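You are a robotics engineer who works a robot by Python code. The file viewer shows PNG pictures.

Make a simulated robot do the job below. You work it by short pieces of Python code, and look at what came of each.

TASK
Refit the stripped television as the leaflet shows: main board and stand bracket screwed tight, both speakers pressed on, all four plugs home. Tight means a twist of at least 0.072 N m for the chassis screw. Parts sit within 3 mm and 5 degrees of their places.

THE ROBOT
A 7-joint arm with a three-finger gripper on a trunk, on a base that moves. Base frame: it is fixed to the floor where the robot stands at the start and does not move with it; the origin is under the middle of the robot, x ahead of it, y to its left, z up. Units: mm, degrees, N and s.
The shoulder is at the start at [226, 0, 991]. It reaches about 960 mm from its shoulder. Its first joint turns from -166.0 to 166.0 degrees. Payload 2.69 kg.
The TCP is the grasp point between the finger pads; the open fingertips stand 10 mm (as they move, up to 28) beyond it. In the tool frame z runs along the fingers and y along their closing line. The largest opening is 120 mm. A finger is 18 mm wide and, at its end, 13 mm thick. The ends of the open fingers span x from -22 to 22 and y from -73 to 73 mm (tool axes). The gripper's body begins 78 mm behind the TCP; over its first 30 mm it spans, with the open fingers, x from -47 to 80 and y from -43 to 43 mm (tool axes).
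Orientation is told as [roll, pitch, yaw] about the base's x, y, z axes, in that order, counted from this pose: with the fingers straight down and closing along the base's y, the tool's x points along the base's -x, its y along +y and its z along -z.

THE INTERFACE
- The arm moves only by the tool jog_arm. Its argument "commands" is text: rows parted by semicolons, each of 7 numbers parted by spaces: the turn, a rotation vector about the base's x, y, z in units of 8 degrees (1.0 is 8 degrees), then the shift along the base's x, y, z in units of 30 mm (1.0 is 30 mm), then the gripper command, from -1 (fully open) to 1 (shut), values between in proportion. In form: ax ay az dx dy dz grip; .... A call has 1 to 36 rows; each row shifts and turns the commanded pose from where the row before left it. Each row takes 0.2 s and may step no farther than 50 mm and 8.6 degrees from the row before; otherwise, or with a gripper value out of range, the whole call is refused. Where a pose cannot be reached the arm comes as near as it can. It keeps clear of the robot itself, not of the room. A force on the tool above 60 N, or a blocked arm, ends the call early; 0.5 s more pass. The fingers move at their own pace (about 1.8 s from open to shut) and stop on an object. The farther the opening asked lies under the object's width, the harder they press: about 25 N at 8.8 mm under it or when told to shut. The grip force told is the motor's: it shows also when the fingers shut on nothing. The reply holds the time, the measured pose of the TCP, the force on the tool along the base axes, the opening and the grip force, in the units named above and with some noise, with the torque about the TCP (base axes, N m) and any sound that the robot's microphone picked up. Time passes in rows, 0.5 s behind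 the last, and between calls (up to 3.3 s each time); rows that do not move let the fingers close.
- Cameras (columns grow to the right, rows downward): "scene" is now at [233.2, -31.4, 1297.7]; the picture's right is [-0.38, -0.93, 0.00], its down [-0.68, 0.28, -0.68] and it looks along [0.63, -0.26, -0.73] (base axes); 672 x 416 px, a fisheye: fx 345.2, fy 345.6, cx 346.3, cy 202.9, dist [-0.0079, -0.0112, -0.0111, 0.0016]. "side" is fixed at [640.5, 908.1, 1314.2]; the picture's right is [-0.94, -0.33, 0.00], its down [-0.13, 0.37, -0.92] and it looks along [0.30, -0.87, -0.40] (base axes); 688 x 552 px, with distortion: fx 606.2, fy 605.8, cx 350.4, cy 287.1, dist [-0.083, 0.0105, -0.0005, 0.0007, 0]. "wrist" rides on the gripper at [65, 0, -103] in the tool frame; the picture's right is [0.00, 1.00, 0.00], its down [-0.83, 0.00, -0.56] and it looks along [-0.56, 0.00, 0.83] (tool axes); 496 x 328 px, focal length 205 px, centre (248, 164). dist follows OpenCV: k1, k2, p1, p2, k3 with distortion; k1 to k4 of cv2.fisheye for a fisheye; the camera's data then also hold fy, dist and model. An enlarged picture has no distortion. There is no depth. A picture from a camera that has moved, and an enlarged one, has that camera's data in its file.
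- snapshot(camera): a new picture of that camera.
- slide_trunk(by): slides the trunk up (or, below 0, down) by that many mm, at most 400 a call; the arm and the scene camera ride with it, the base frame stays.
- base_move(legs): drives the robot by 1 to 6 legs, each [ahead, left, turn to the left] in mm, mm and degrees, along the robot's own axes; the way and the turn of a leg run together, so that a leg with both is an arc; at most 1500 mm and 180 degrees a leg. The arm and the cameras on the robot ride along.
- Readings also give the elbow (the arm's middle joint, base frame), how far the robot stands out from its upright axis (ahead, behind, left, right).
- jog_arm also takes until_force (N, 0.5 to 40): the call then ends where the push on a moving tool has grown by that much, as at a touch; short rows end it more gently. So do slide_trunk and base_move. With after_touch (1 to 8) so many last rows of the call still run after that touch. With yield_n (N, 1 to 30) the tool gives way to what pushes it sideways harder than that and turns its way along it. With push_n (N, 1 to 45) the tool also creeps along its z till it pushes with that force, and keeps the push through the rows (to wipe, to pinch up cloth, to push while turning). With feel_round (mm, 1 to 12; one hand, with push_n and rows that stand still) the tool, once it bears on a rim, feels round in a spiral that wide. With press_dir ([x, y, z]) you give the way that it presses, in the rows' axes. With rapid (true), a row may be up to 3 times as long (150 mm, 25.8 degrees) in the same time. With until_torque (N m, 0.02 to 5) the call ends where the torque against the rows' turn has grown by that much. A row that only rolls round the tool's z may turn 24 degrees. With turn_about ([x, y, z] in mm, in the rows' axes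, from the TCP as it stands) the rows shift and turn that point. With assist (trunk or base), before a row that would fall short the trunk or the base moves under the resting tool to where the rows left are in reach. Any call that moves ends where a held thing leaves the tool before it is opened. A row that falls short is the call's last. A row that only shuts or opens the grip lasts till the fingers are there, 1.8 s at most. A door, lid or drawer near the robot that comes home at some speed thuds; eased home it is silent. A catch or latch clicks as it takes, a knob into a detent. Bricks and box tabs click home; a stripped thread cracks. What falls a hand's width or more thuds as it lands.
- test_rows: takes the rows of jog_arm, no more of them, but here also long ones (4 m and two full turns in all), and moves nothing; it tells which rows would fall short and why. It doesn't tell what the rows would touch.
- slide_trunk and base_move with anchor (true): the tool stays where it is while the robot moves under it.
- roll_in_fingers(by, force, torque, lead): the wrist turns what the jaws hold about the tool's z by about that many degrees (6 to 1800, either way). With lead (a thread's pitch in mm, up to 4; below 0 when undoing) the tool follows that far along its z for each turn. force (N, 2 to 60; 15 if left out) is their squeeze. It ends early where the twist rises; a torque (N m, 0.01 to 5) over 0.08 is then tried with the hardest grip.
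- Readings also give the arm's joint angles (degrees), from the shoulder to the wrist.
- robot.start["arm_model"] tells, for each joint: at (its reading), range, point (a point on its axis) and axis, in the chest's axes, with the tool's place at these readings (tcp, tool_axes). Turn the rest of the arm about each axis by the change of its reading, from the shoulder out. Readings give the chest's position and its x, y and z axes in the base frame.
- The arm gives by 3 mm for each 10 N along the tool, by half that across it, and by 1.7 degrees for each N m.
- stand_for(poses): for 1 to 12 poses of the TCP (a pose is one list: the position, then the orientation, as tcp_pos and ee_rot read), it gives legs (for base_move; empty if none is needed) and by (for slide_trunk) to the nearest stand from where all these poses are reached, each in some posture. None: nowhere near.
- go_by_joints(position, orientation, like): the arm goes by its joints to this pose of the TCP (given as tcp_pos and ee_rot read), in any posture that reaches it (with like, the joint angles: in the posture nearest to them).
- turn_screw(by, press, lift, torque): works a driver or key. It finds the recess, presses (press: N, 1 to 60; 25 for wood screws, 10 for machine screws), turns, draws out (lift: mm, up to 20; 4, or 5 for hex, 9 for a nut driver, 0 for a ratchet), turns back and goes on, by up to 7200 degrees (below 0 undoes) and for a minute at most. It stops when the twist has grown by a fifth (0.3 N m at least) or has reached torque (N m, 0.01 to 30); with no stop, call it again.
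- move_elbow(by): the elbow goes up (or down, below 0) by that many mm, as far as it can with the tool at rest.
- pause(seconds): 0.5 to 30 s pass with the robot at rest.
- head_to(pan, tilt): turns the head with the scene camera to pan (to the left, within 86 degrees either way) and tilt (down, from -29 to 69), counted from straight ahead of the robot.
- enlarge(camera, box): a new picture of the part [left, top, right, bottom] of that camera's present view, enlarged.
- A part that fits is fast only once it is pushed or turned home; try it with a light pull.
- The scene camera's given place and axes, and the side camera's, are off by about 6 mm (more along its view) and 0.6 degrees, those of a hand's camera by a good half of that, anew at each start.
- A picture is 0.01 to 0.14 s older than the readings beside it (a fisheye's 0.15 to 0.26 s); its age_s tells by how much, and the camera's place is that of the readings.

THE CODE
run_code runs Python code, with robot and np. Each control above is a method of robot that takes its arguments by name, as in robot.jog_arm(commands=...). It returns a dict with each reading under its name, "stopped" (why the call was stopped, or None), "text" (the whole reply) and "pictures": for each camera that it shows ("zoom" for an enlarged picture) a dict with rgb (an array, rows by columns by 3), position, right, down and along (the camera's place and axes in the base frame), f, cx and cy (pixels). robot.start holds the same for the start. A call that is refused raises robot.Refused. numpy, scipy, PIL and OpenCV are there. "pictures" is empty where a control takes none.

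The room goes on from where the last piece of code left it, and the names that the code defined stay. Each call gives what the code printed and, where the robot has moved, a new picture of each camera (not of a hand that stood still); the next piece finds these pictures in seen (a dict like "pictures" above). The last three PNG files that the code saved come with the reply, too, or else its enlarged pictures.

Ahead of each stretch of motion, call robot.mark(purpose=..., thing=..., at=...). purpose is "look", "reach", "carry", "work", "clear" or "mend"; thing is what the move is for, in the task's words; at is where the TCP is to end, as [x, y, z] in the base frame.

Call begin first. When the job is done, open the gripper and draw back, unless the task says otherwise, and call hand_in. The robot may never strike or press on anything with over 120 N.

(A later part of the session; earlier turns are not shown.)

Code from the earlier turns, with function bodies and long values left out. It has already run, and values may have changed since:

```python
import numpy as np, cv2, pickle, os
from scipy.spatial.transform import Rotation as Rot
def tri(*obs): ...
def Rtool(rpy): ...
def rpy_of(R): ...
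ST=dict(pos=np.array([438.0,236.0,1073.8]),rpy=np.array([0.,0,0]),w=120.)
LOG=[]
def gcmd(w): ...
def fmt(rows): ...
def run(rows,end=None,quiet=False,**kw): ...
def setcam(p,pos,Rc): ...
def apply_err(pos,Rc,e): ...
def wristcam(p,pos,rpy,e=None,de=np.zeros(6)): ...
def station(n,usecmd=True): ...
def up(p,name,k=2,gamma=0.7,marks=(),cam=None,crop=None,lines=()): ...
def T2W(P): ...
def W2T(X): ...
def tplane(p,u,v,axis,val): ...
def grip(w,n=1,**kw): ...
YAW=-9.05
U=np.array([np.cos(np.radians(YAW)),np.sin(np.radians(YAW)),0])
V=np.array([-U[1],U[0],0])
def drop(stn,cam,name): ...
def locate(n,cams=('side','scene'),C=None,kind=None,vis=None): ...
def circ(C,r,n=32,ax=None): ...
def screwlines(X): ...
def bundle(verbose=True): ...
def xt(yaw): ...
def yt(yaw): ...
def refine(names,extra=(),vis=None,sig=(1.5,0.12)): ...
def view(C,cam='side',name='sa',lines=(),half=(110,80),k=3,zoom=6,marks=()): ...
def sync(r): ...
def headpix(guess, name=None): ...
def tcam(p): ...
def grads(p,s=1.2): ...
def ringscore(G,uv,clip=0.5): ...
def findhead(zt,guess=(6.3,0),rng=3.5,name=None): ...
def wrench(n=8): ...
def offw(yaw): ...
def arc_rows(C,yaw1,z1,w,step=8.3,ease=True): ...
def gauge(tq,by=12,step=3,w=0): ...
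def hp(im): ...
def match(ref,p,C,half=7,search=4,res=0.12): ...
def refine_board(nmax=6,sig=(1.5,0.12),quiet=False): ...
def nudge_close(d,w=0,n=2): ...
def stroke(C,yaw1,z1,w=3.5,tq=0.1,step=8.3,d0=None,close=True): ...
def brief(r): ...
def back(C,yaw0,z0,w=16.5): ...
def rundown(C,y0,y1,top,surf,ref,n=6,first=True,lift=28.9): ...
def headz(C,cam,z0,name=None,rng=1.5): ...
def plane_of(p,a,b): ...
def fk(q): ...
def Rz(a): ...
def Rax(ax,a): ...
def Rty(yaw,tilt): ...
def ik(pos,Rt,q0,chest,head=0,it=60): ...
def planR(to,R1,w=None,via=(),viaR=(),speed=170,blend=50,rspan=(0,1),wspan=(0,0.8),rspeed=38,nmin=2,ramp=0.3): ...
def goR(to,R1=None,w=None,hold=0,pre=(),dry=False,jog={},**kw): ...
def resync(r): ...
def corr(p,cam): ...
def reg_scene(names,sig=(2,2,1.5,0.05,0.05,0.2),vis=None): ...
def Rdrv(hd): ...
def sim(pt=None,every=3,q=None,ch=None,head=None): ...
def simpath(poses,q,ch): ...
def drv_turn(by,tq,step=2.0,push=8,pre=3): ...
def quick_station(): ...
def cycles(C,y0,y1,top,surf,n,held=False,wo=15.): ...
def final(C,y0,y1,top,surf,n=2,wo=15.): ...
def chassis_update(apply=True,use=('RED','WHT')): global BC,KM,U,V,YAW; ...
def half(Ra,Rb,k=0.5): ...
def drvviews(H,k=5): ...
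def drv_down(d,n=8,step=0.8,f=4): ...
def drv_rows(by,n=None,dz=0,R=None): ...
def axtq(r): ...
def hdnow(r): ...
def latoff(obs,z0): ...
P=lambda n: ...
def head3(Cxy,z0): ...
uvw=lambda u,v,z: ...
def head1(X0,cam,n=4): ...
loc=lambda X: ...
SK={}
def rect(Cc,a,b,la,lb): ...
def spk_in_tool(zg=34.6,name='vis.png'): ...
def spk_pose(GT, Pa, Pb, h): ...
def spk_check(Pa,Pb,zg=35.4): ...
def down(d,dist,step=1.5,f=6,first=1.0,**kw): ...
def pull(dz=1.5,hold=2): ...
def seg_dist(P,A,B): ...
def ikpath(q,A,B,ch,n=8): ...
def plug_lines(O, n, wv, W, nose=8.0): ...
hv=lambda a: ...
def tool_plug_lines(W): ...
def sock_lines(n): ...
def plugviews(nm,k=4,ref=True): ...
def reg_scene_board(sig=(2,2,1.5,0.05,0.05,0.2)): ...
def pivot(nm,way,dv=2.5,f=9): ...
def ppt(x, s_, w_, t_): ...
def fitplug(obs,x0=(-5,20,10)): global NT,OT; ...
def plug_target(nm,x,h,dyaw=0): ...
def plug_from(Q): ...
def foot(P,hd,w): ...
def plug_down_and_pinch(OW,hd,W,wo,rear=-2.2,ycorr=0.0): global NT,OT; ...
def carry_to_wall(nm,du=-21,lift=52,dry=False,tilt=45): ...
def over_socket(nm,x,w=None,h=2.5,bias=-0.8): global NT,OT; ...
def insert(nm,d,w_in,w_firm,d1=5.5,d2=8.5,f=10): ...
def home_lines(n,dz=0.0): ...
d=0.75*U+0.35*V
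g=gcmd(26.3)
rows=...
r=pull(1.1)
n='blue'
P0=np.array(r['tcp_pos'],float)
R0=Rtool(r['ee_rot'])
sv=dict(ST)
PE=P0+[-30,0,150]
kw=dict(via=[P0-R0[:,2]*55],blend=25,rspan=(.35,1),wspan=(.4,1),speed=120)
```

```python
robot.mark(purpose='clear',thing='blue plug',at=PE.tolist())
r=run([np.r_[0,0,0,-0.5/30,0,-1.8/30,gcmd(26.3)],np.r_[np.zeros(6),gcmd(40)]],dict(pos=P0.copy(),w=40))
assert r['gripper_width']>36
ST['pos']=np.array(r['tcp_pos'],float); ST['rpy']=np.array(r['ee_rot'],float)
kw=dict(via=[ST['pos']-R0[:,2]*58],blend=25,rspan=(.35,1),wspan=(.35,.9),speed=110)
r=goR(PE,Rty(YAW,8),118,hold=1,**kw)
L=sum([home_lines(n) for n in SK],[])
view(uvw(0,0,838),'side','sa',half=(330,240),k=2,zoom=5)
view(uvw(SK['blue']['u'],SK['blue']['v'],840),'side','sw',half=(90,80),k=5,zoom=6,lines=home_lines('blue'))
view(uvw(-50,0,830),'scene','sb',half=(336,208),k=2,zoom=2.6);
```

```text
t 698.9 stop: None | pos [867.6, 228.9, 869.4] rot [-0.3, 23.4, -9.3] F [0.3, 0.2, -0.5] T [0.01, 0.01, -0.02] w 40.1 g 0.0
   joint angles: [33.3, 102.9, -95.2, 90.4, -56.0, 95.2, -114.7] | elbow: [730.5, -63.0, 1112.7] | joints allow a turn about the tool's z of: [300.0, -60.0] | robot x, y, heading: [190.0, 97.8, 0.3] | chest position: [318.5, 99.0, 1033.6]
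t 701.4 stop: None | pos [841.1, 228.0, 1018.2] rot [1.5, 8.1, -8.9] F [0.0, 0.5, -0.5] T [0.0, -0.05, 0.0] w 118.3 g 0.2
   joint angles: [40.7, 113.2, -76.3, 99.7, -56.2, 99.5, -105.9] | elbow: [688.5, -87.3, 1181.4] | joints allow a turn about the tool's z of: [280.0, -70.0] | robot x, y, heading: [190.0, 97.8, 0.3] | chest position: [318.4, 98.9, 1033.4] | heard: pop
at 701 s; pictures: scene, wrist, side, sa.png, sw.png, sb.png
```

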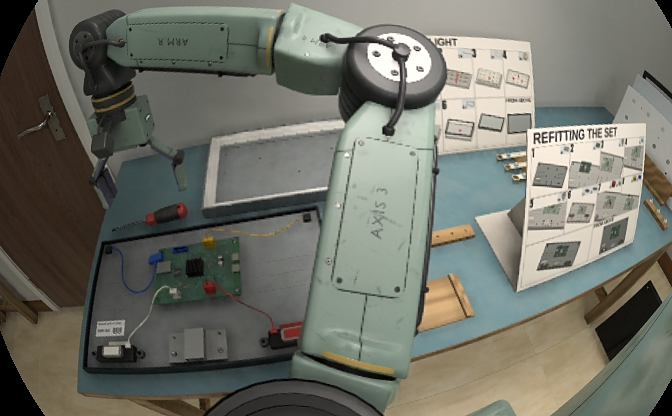

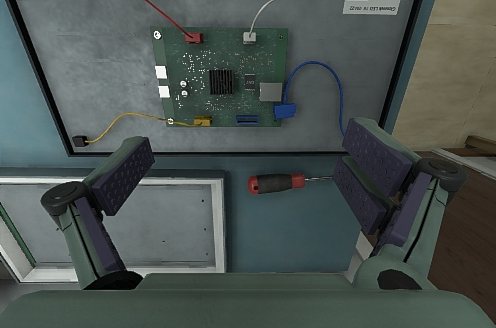

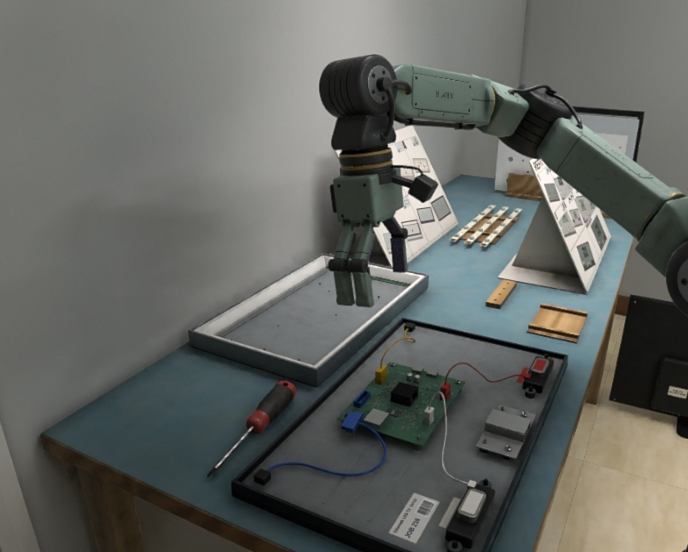

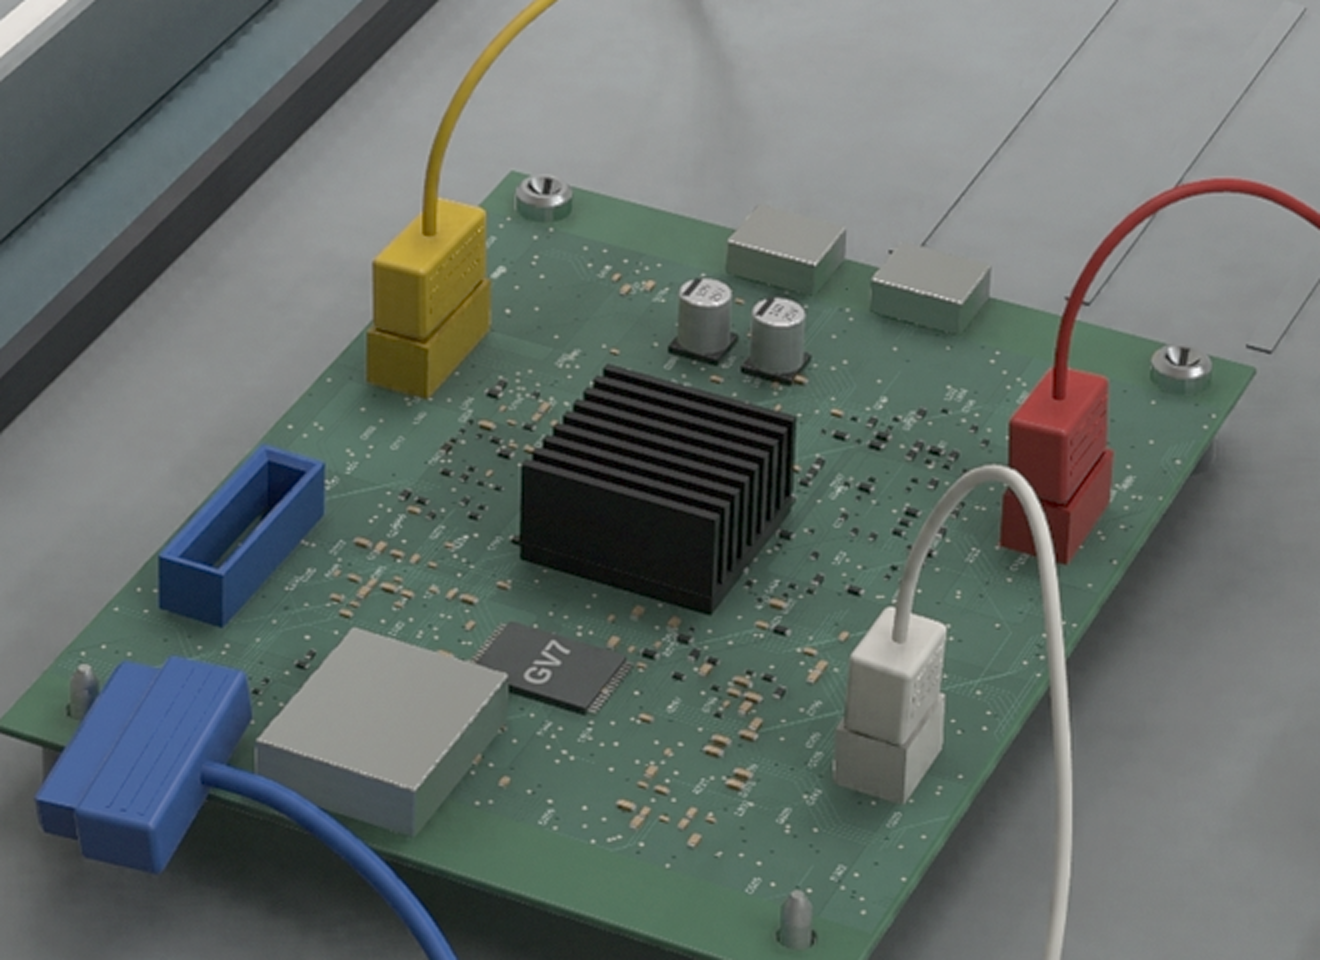

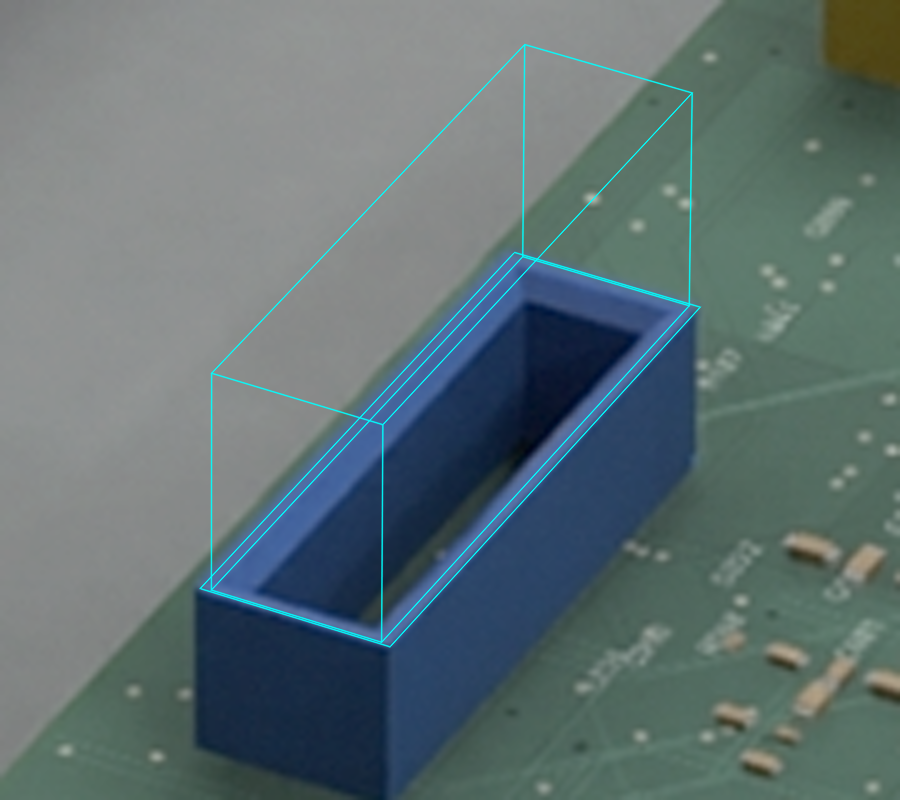

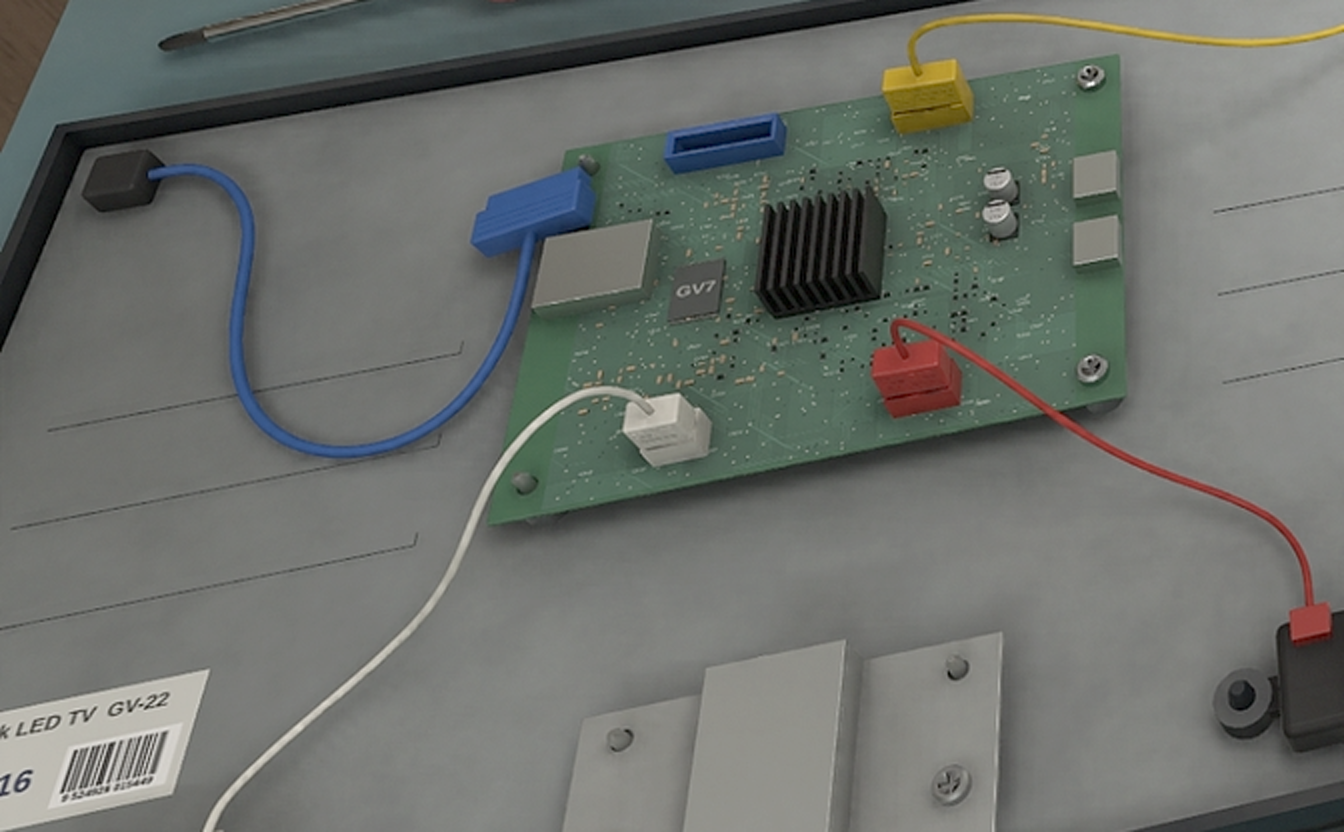

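```python
try: chassis_update(apply=False,use=())
except Exception as e: print('err',e)
pbs=view(uvw(42,84,833),'side','sa',half=(140,110),k=4,zoom=6)
pbc=view(uvw(42,84,833),'scene','sb',half=(140,110),k=4,zoom=6)
pl=view(uvw(20,130,825),'side','sw',half=(330,240),k=2,zoom=4)
```

```text
n 13 turn -0.015 shift at K1 [0.05 0.01 0.  ] at board [ 0.06 -0.03  0.  ] res 0.02
at 701 s; pictures: sa.png, sb.png, sw.png
```

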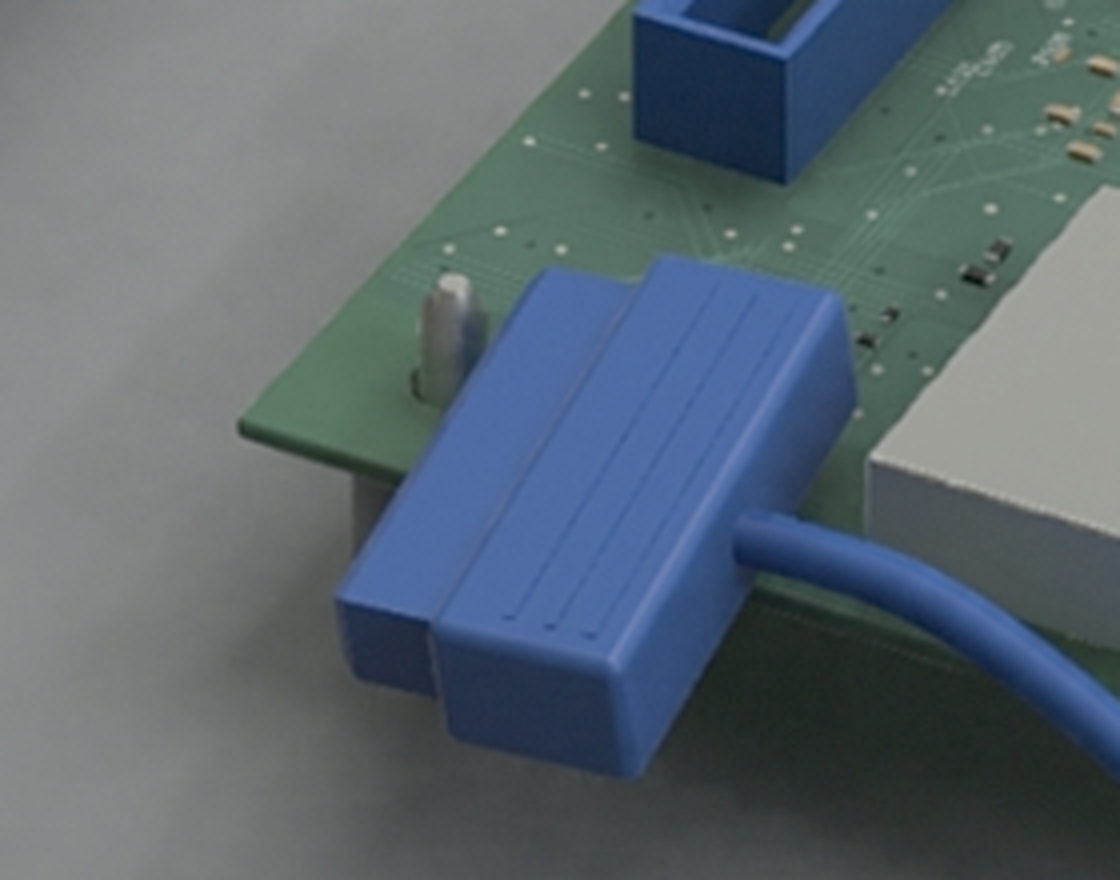

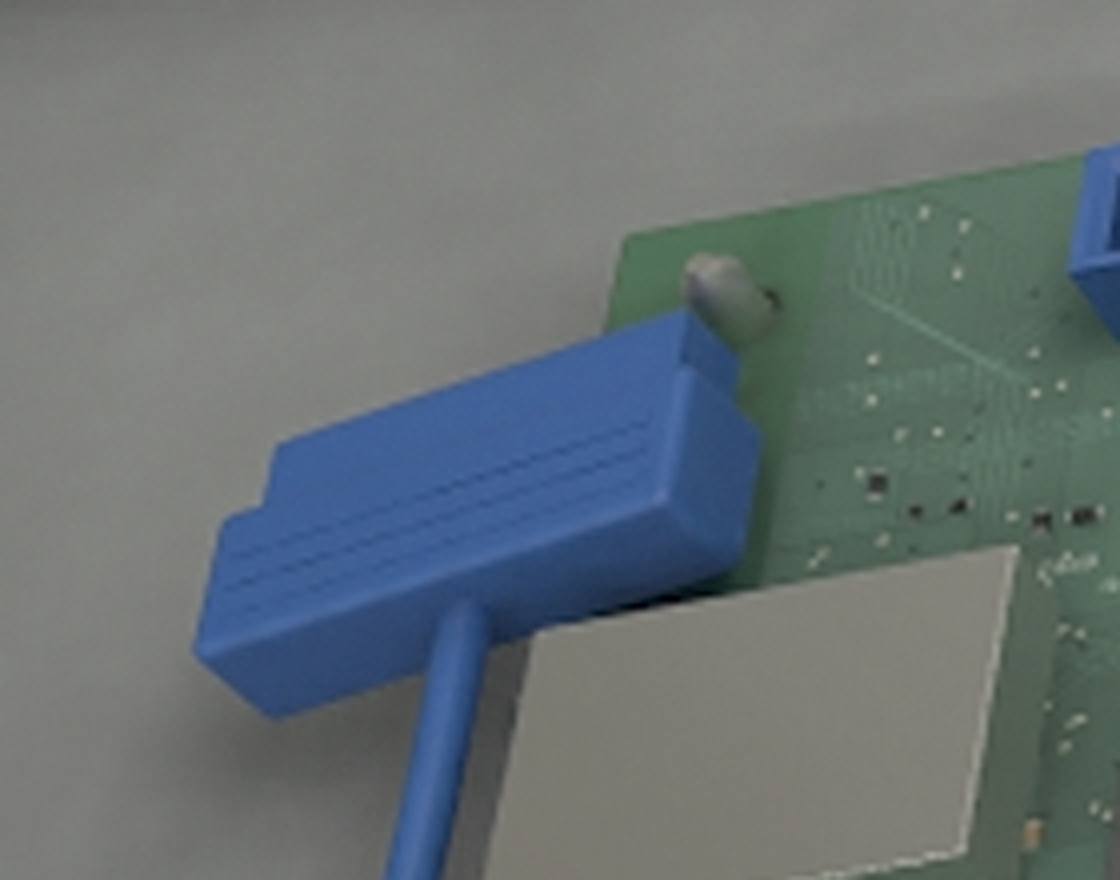

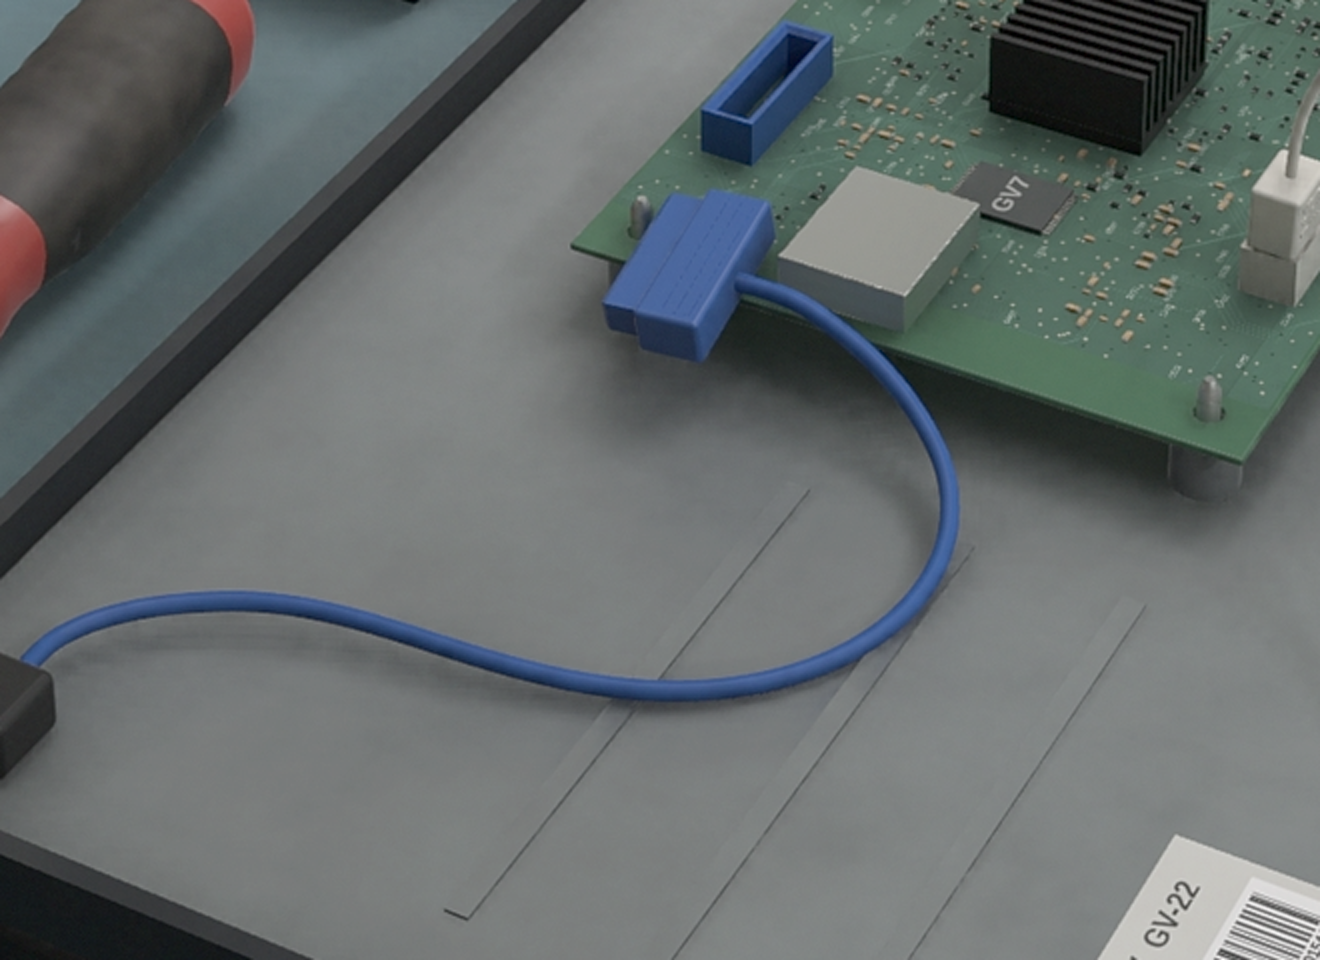

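```python
A=dict(rl=(614,668),rr=(840,292),fr=(660,254),fl=(431,626),rlb=(640,778),nl=(334,598),nr=(545,268),rrb=(860,405)); B=dict(rl=(192,653),rr=(663,503),fr=(685,368),fl=(224,520),rlb=(273,722),nl=(276,446),nr=(687,310),rrb=(742,565))
T={k:tri((pbs,*A[k]),(pbc,*B[k])) for k in A}
for k in T: print(k,loc(T[k][0]),T[k][1:])
Q={k:T[k][0] for k in T}
wv=Q['rl']-Q['rr']+Q['fl']-Q['fr']+Q['nl']-Q['nr']; wv/=np.linalg.norm(wv)
nv=Q['fl']+Q['fr']-Q['rl']-Q['rr']; nv-=wv*(nv@wv); nv/=np.linalg.norm(nv); tv=np.cross(nv,wv)
print('w',wv@U,wv@V,wv[2],'n',nv@U,nv@V,nv[2],'t',tv@U,tv@V,tv[2])
OB=(Q['rl']+Q['rr']+Q['fl']+Q['fr'])/4-6*nv-4.4*tv; print(loc(OB))
print('pin top',loc(tri((pbs,453,283),(pbc,705,265))[0]))
print('can corner',loc(tri((pbs,870,460),(pbc,534,634))[0]),loc(tri((pbs,1103,187),(pbc,1016,547))[0]))
L=plug_lines(OB,nv,wv,32)
view(uvw(42,84,833),'side','sa',half=(140,110),k=4,zoom=6,lines=L)
view(uvw(42,84,833),'scene','sb',half=(140,110),k=4,zoom=6,lines=L);
```

```text
rl [ 28.16 103.47 835.18] ([0.01, 0.01],)
rr [ 29.99  72.67 840.07] ([0.15, 0.15],)
fr [ 41.27  73.37 839.44] ([0.04, 0.04],)
fl [ 39.33 104.   834.37] ([0.05, 0.05],)
rlb [ 27.4  101.89 827.06] ([0.04, 0.04],)
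nl [ 46.13 102.69 832.9 ] ([0.18, 0.18],)
nr [ 47.79  75.11 837.4 ] ([0.03, 0.03],)
rrb [ 29.72  71.07 831.72] ([0.16, 0.16],)
w -0.06021058886493783 0.9852672446005233 -0.16007230149476243 n 0.9967070200963192 0.05061781711882746 -0.06334787037336523 t 0.05431207121122499 0.16335939920132428 0.9850705079400809
[ 28.47  87.35 833.31]
pin top [ 53.39  75.86 834.95]
can corner [ 23.82  81.17 836.29] [ 23.99  51.29 836.18]
at 701 s; pictures: sa.png, sb.png
```

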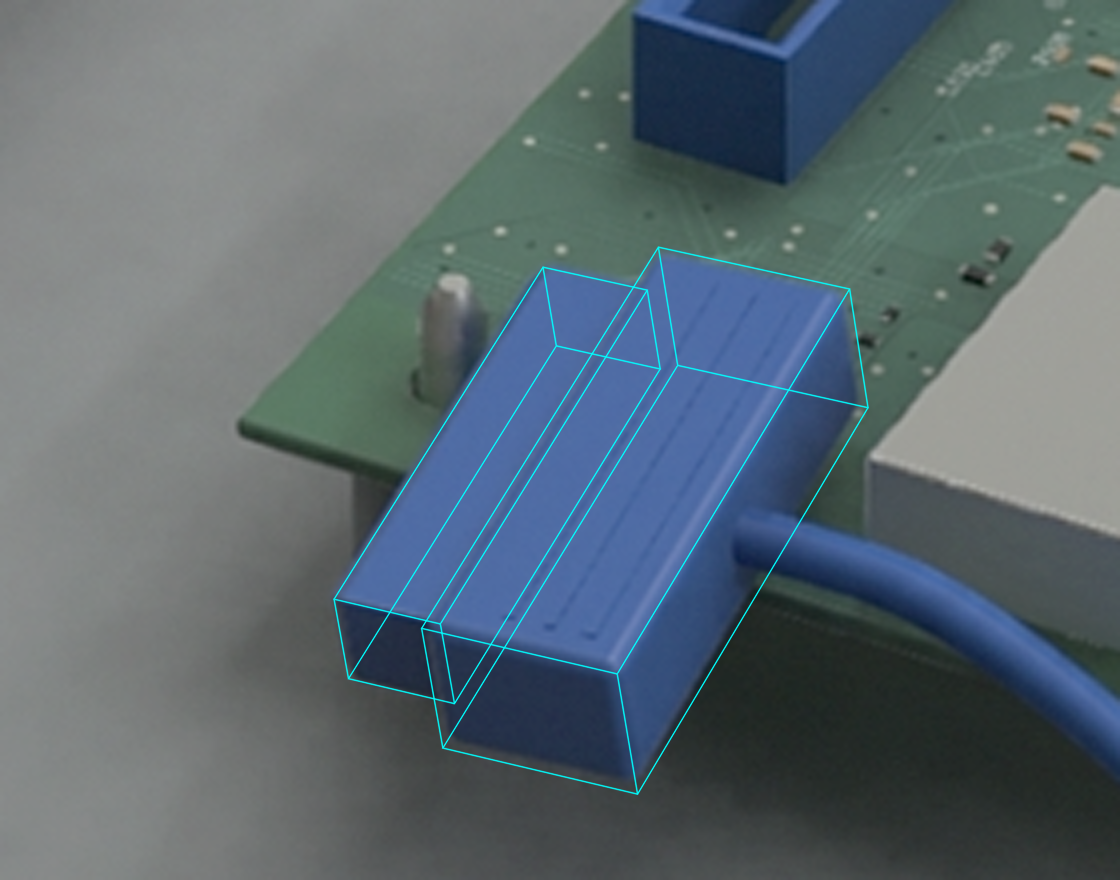

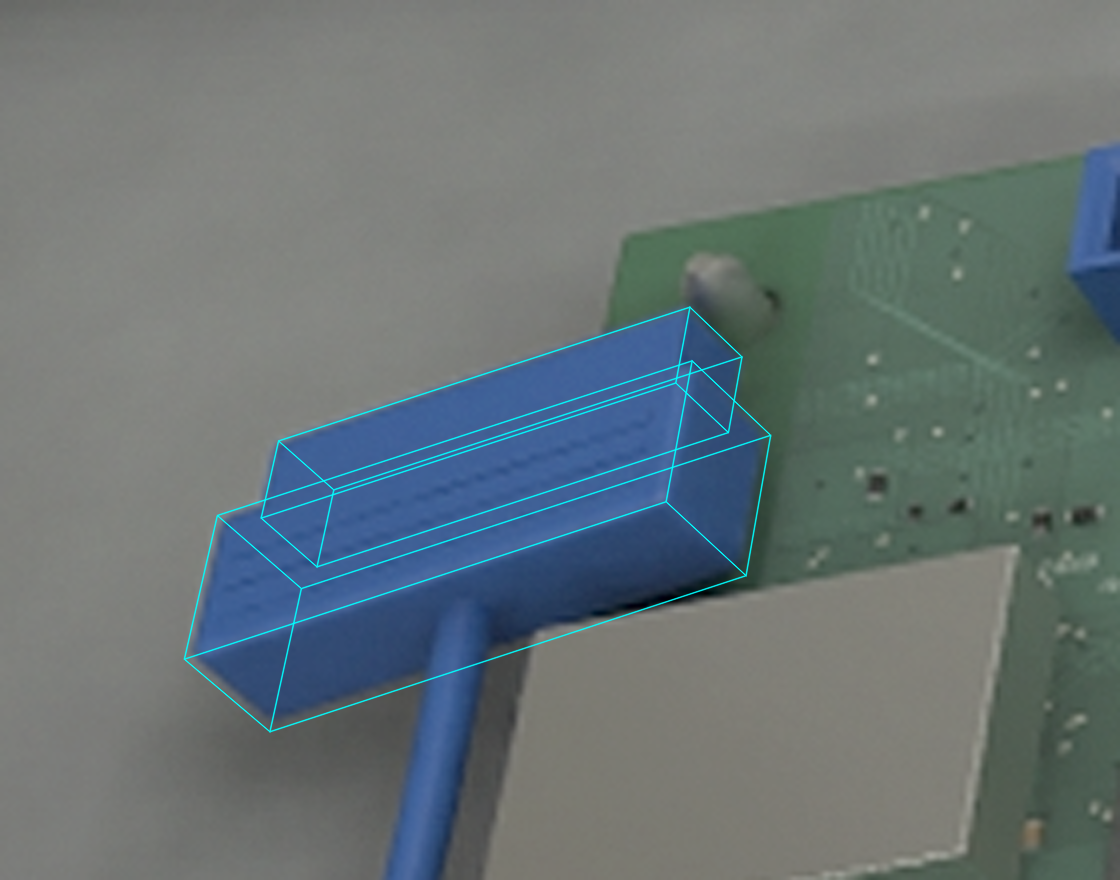

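```python
RB=np.c_[-nv,wv,-tv]; print(np.linalg.det(RB),rpy_of(RB))
PGb=OB-RB@[10.5,0,24.3]; PHb=PGb-16*RB[:,2]
ST['pos']=np.array(LOG[-1]['tcp_pos'],float)+[1.2,0.3,-0.3]; ST['rpy']=np.array(LOG[-1]['ee_rot'],float)
kw=dict(via=[PHb-40*RB[:,2]],blend=30,rspan=(0,.75),wspan=(0,0.02),speed=110)
goR(PHb,RB,39,dry=True,**kw)
robot.mark(purpose='mend',thing='blue plug',at=PGb.tolist())
r=goR(PHb,RB,39,hold=1,**kw)
quick_station(); refine_board()
print('plug in tool',W2T(OB))
L=plug_lines(OB,nv,wv,32)
pw=view(OB+6*nv,'wrist','sw',half=(248,164),k=2,zoom=3,lines=L)
pb=view(OB+[0,0,8],'scene','sb',half=(150,110),k=3,zoom=4,lines=L)
```

```text
0.9999999999999998 [-12.51 -17.89   7.31]
11 every row is in reach
t 704.1 stop: None | pos [860.3, 288.7, 872.3] rot [-12.4, -17.7, 7.0] F [-0.7, 0.3, 0.0] T [0.0, -0.01, -0.03] w 38.6 g 0.1
   joint angles: [27.2, 107.2, -91.5, 116.8, -94.2, 91.2, -95.4] | elbow: [739.3, -24.0, 1139.1] | joints allow a turn about the tool's z of: [270.0, -70.0] | robot x, y, heading: [190.0, 97.8, 0.3] | chest position: [318.5, 98.9, 1033.4]
no patch
plug in tool [15.18  4.09 37.65]
at 704 s; pictures: scene, wrist, side, sw.png, sb.png
```

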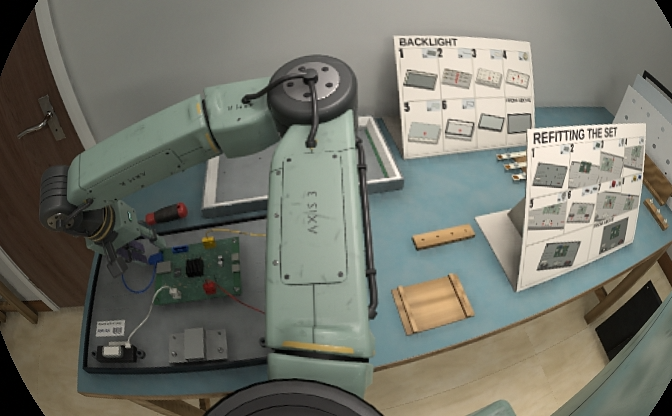

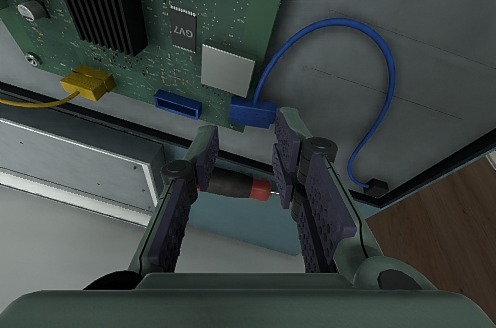

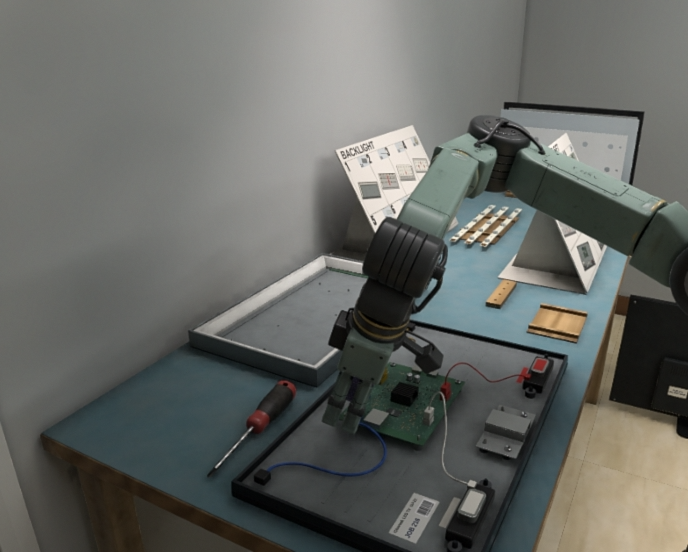

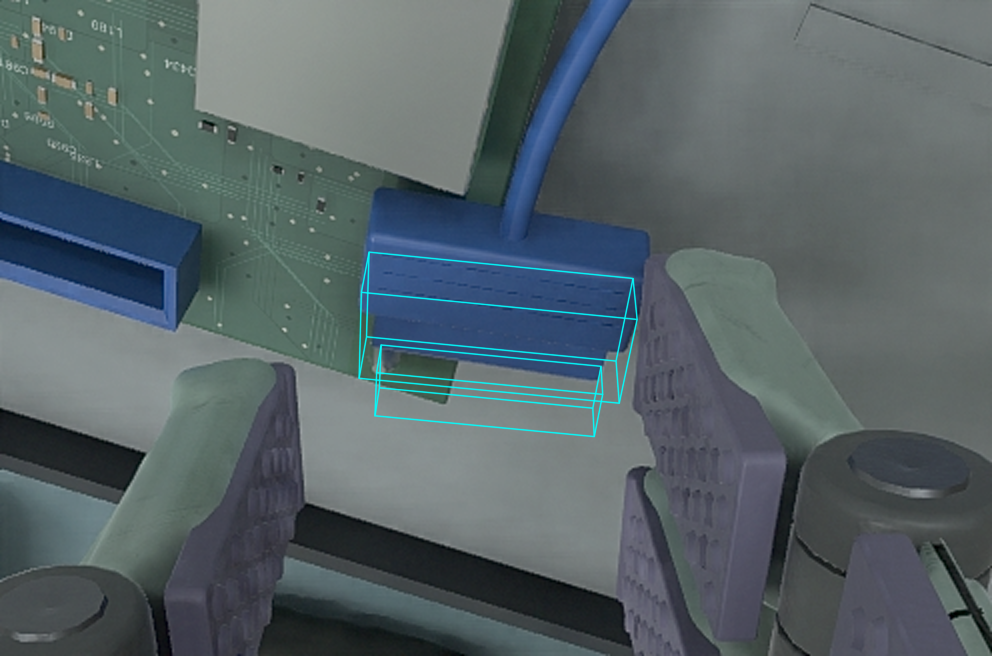

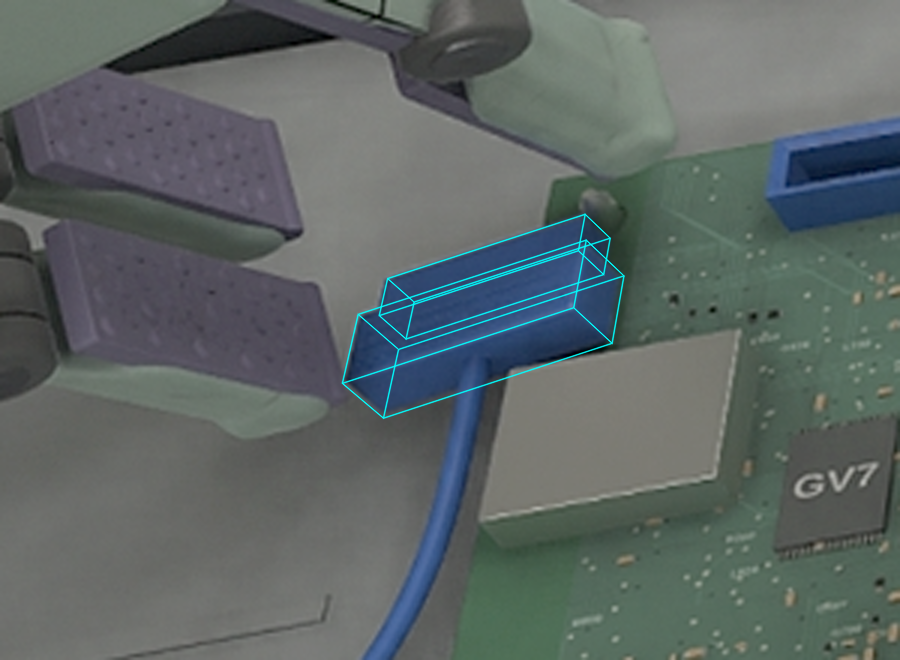

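```python
import types
def names(c):
    out=set(c.co_names)
    for k in c.co_consts:
        if isinstance(k,types.CodeType): out|=names(k)
    return out
mine={'R0','P0','A','B','T','Q','L','M','n','g','d','e','sv','kw','PE','RB','OB','wv','nv','tv','W','X','Rs','rows','end','im','f','l','k','x','uv','pl','PGb','PHb','pbs','pbc','pra','prb','dis'}
for k_,v_ in list(globals().items()):
    if isinstance(v_,types.FunctionType) and v_.__globals__ is globals():
        c_=names(v_.__code__)&mine
        if c_-{'T','x'}: print(k_,c_)
R0=np.diag([-1.,1,-1])
print(rpy_of(RB)); print(Rtool([0,0,0]))
quick_station(); refine_board()
print('plug in tool',W2T(OB))
pw=view(OB+6*nv,'wrist','sw',half=(248,164),k=2,zoom=3,lines=L)
```

```text
Rtool {'R0'}
rpy_of {'R0', 'T'}
[-9.23  3.63 -6.19]
[[-1.  0.  0.]
 [ 0.  1.  0.]
 [ 0.  0. -1.]]
refined 2 pos [861.11 288.47 872.43] de [ 0.66  0.07 -0.15  0.01 -0.01  0.  ] rms 0.01
plug in tool [22.84  5.24 33.45]
at 704 s; pictures: sw.png
```

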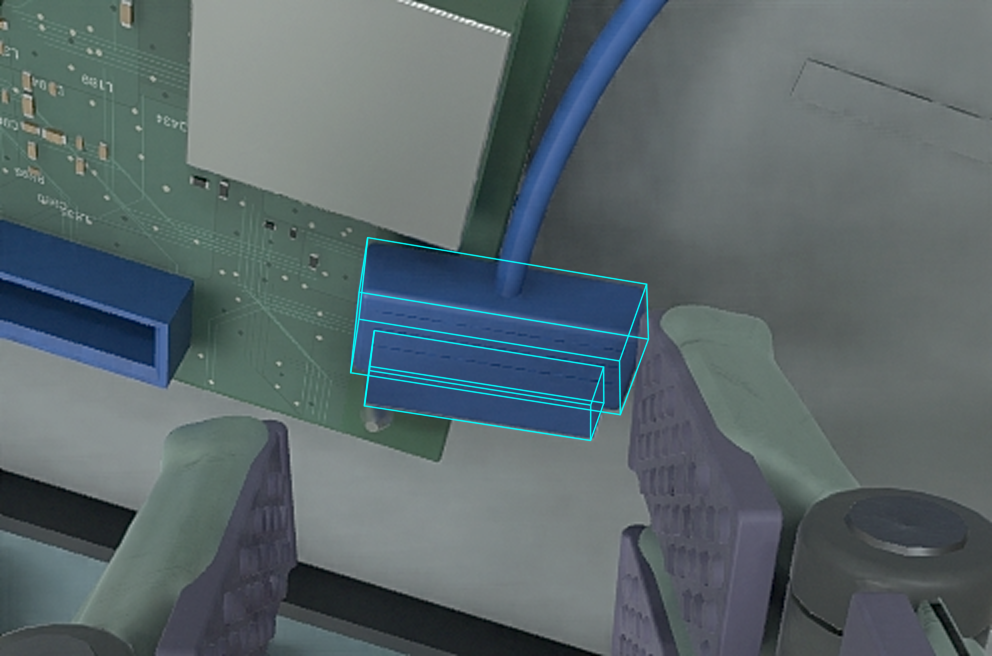

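```python
ST['pos']=T2W([0,0,0]); ST['rpy']=np.array(LOG[-1]['ee_rot'],float); ST['w']=39
from scipy.spatial.transform import Slerp
sl=Slerp([0,1],Rot.from_matrix([Rtool(ST['rpy']),RB]))
Pm=PGb-12*RB[:,2]
Xs=[ST['pos']+(Pm-ST['pos'])*a for a in (0,.15,.4,.7,1)]+[Pm+(PGb-Pm)*a for a in (.33,.66,1)]
Rl=[sl(a).as_matrix() for a in (0,.25,.53,.8,1,1,1,1)]
for x_,R_ in zip(Xs,Rl):
    print([ (np.c_[nv,wv,tv].T@(x_+R_@c-OB)).round(1).tolist() for c in ([22,19.3,28],[4,19.3,28],[9,-19.3,28])], loc(x_+R_@[9,-19.3,28]).round(1), loc(x_+R_@[-9,-32.7,28]).round(1))
Rr=Rot.from_matrix(Rl); dr=(Rr[1:]*Rr[:-1].inv()).as_rotvec(degrees=True); dx=np.diff(Xs,axis=0)
rows_m=[np.r_[dr[i]/8,dx[i]/30,gcmd(39)] for i in range(len(dx))]
print(robot.test_rows(commands=fmt(rows_m))['text'])
```

```text
[[-3.4, 14.0, 4.5], [12.9, 16.9, 11.6], [14.0, -22.1, 11.8]] [ 44.4  68.3 847.6] [ 63.7  60.2 855.8]
[[-6.0, 15.0, 5.4], [11.1, 17.2, 10.8], [10.7, -21.8, 10.7]] [ 41.   68.2 846.7] [ 60.5  59.1 853.1]
[[-8.4, 16.4, 6.5], [9.2, 17.8, 9.9], [7.1, -21.1, 9.7]] [ 37.3  68.5 845.8] [ 56.7  58.2 850.1]
[[-10.4, 18.0, 7.6], [7.5, 18.5, 9.0], [3.7, -20.2, 8.9]] [ 33.9  69.1 845.1] [ 53.   57.6 847.5]
[[-11.5, 19.3, 8.3], [6.5, 19.3, 8.3], [1.5, -19.3, 8.3]] [ 31.6  69.8 844.5] [ 50.3  57.5 845.5]
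[[-11.5, 19.3, 4.3], [6.5, 19.3, 4.3], [1.5, -19.3, 4.3]] [ 31.4  69.1 840.6] [ 50.1  56.8 841.6]
[[-11.5, 19.3, 0.4], [6.5, 19.3, 0.4], [1.5, -19.3, 0.4]] [ 31.1  68.5 836.7] [ 49.9  56.2 837.7]
[[-11.5, 19.3, -3.7], [6.5, 19.3, -3.7], [1.5, -19.3, -3.7]] [ 30.9  67.8 832.7] [ 49.7  55.5 833.7]
every row is in reach
at 704 s; pictures: scene, wrist, side
```

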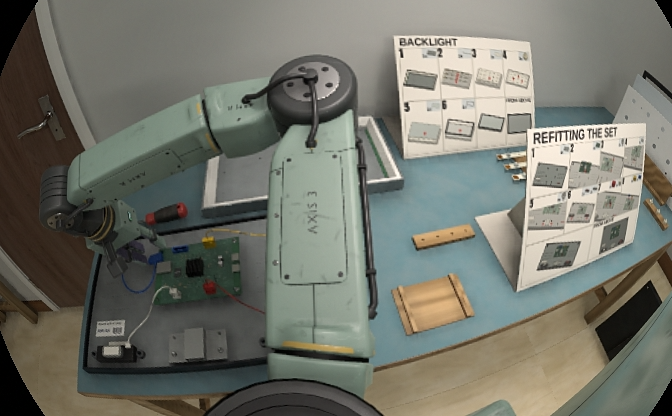

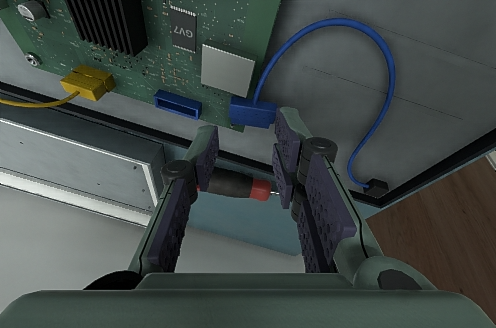

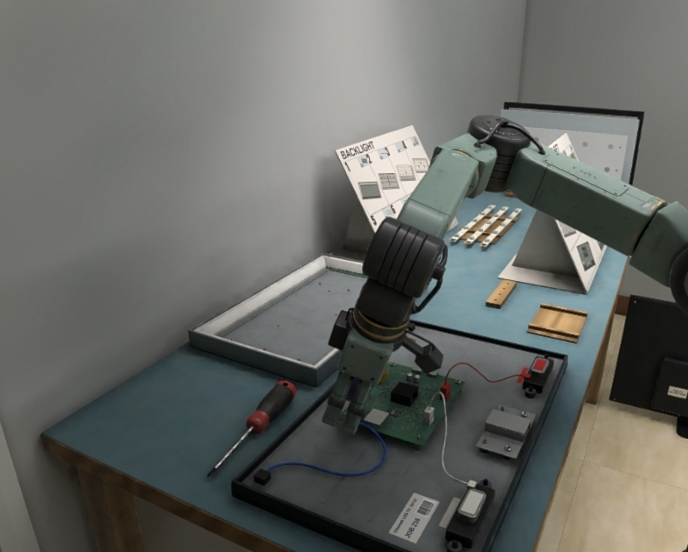

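```python
rr_=[r_.copy() for r_ in rows_m[:4]]; rr_[0][5]+=2/30; rr_[3][5]-=1/30
robot.mark(purpose='mend',thing='blue plug',at=PGb.tolist())
r=run(rr_+[np.r_[np.zeros(6),gcmd(39)]],dict(pos=Pm+[0,0,1],rpy=rpy_of(RB),w=39))
quick_station(); refine_board()
print('plug in tool',W2T(OB))
pw=view(OB+6*nv,'wrist','sw',half=(248,164),k=2,zoom=3,lines=L)
```

```text
t 705.5 stop: None | pos [864.3, 288.2, 869.1] rot [-9.2, 3.4, -5.9] F [-0.7, -0.1, -0.5] T [-0.01, -0.01, 0.01] w 38.6 g 0.0
   joint angles: [24.2, 102.0, -90.2, 99.0, -76.3, 97.7, -99.7] | elbow: [752.5, -13.6, 1109.0] | joints allow a turn about the tool's z of: [280.0, -70.0] | robot x, y, heading: [190.0, 97.8, 0.3] | chest position: [318.5, 98.9, 1033.4]
refined 2 pos [865.32 289.58 869.9 ] de [ 0.82  0.85  0.87 -0.02 -0.   -0.02] rms 0.02
plug in tool [12.6  -0.04 37.93]
at 706 s; pictures: scene, wrist, side, sw.png
```

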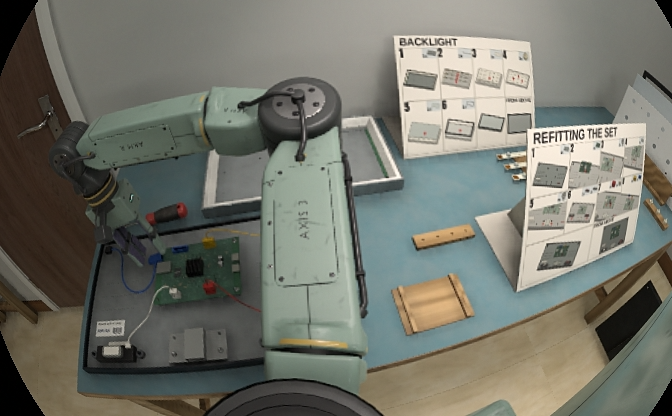

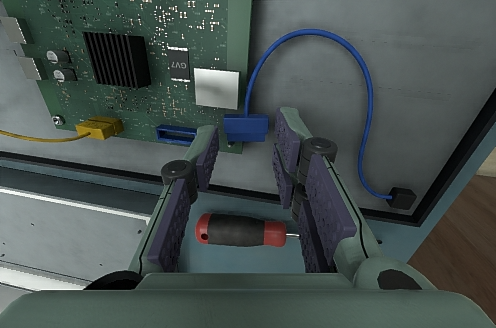

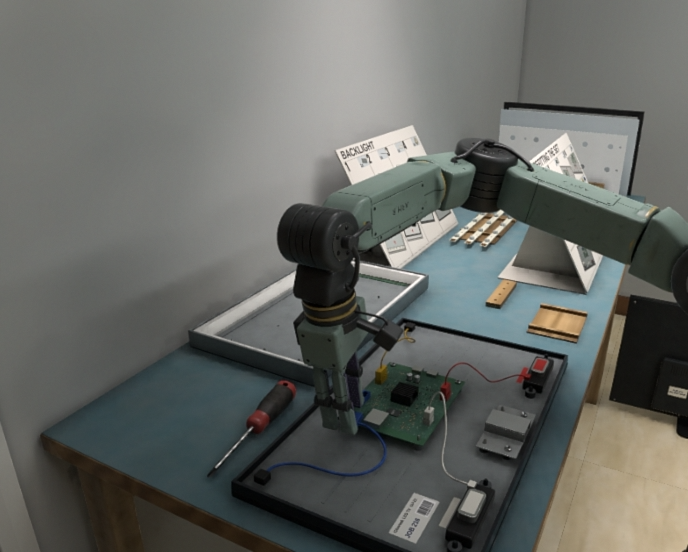

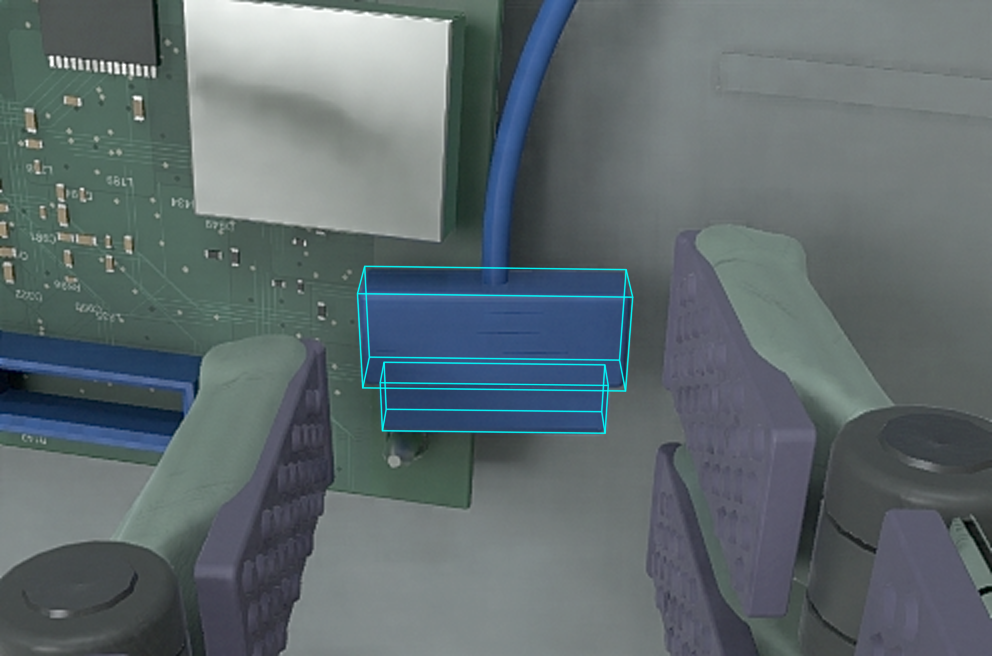

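```python
ST['pos']=T2W([0,0,0]); dd_=Rtool(LOG[-1]['ee_rot'])@(W2T(OB)-[11,0,24.5])
rr_=[np.r_[0,0,0,dd_*a/30,gcmd(39)] for a in (.25,.3,.27,.18)]+[np.r_[np.zeros(6),gcmd(39)],np.r_[np.zeros(6),gcmd(29.0)],np.r_[np.zeros(6),gcmd(29.0)]]
r=run(rr_,dict(pos=ST['pos']+dd_,w=29.0))
quick_station(); refine_board()
OT=W2T(OB); print('plug in tool',OT); OT[1]=0; NT=np.array([-1.,0,0])
pw=view(OB+6*nv,'wrist','sw',half=(248,164),k=2,zoom=3.5,lines=tool_plug_lines(32))
pb=view(OB+[0,0,5],'scene','sb',half=(150,110),k=3,zoom=5,lines=tool_plug_lines(32))
```

```text
t 707.3 stop: None | pos [862.8, 287.6, 856.8] rot [-9.3, 3.3, -5.9] F [0.4, -0.6, -0.6] T [-0.02, 0.02, 0.01] w 32.5 g 7.4
   mean force: [0.05, -0.22, 0.06] | joint angles: [24.5, 101.1, -91.2, 100.0, -77.3, 96.6, -99.2] | elbow: [755.2, -13.1, 1101.7] | joints allow a turn about the tool's z of: [280.0, -70.0] | robot x, y, heading: [190.0, 97.8, 0.3] | chest position: [318.5, 98.9, 1033.4]
refined 2 pos [863.22 288.3  856.91] de [ 0.62  0.43  0.2   0.   -0.   -0.01] rms 0.01
plug in tool [11.48 -0.66 24.76]
at 707 s; pictures: scene, wrist, side, sw.png, sb.png
```

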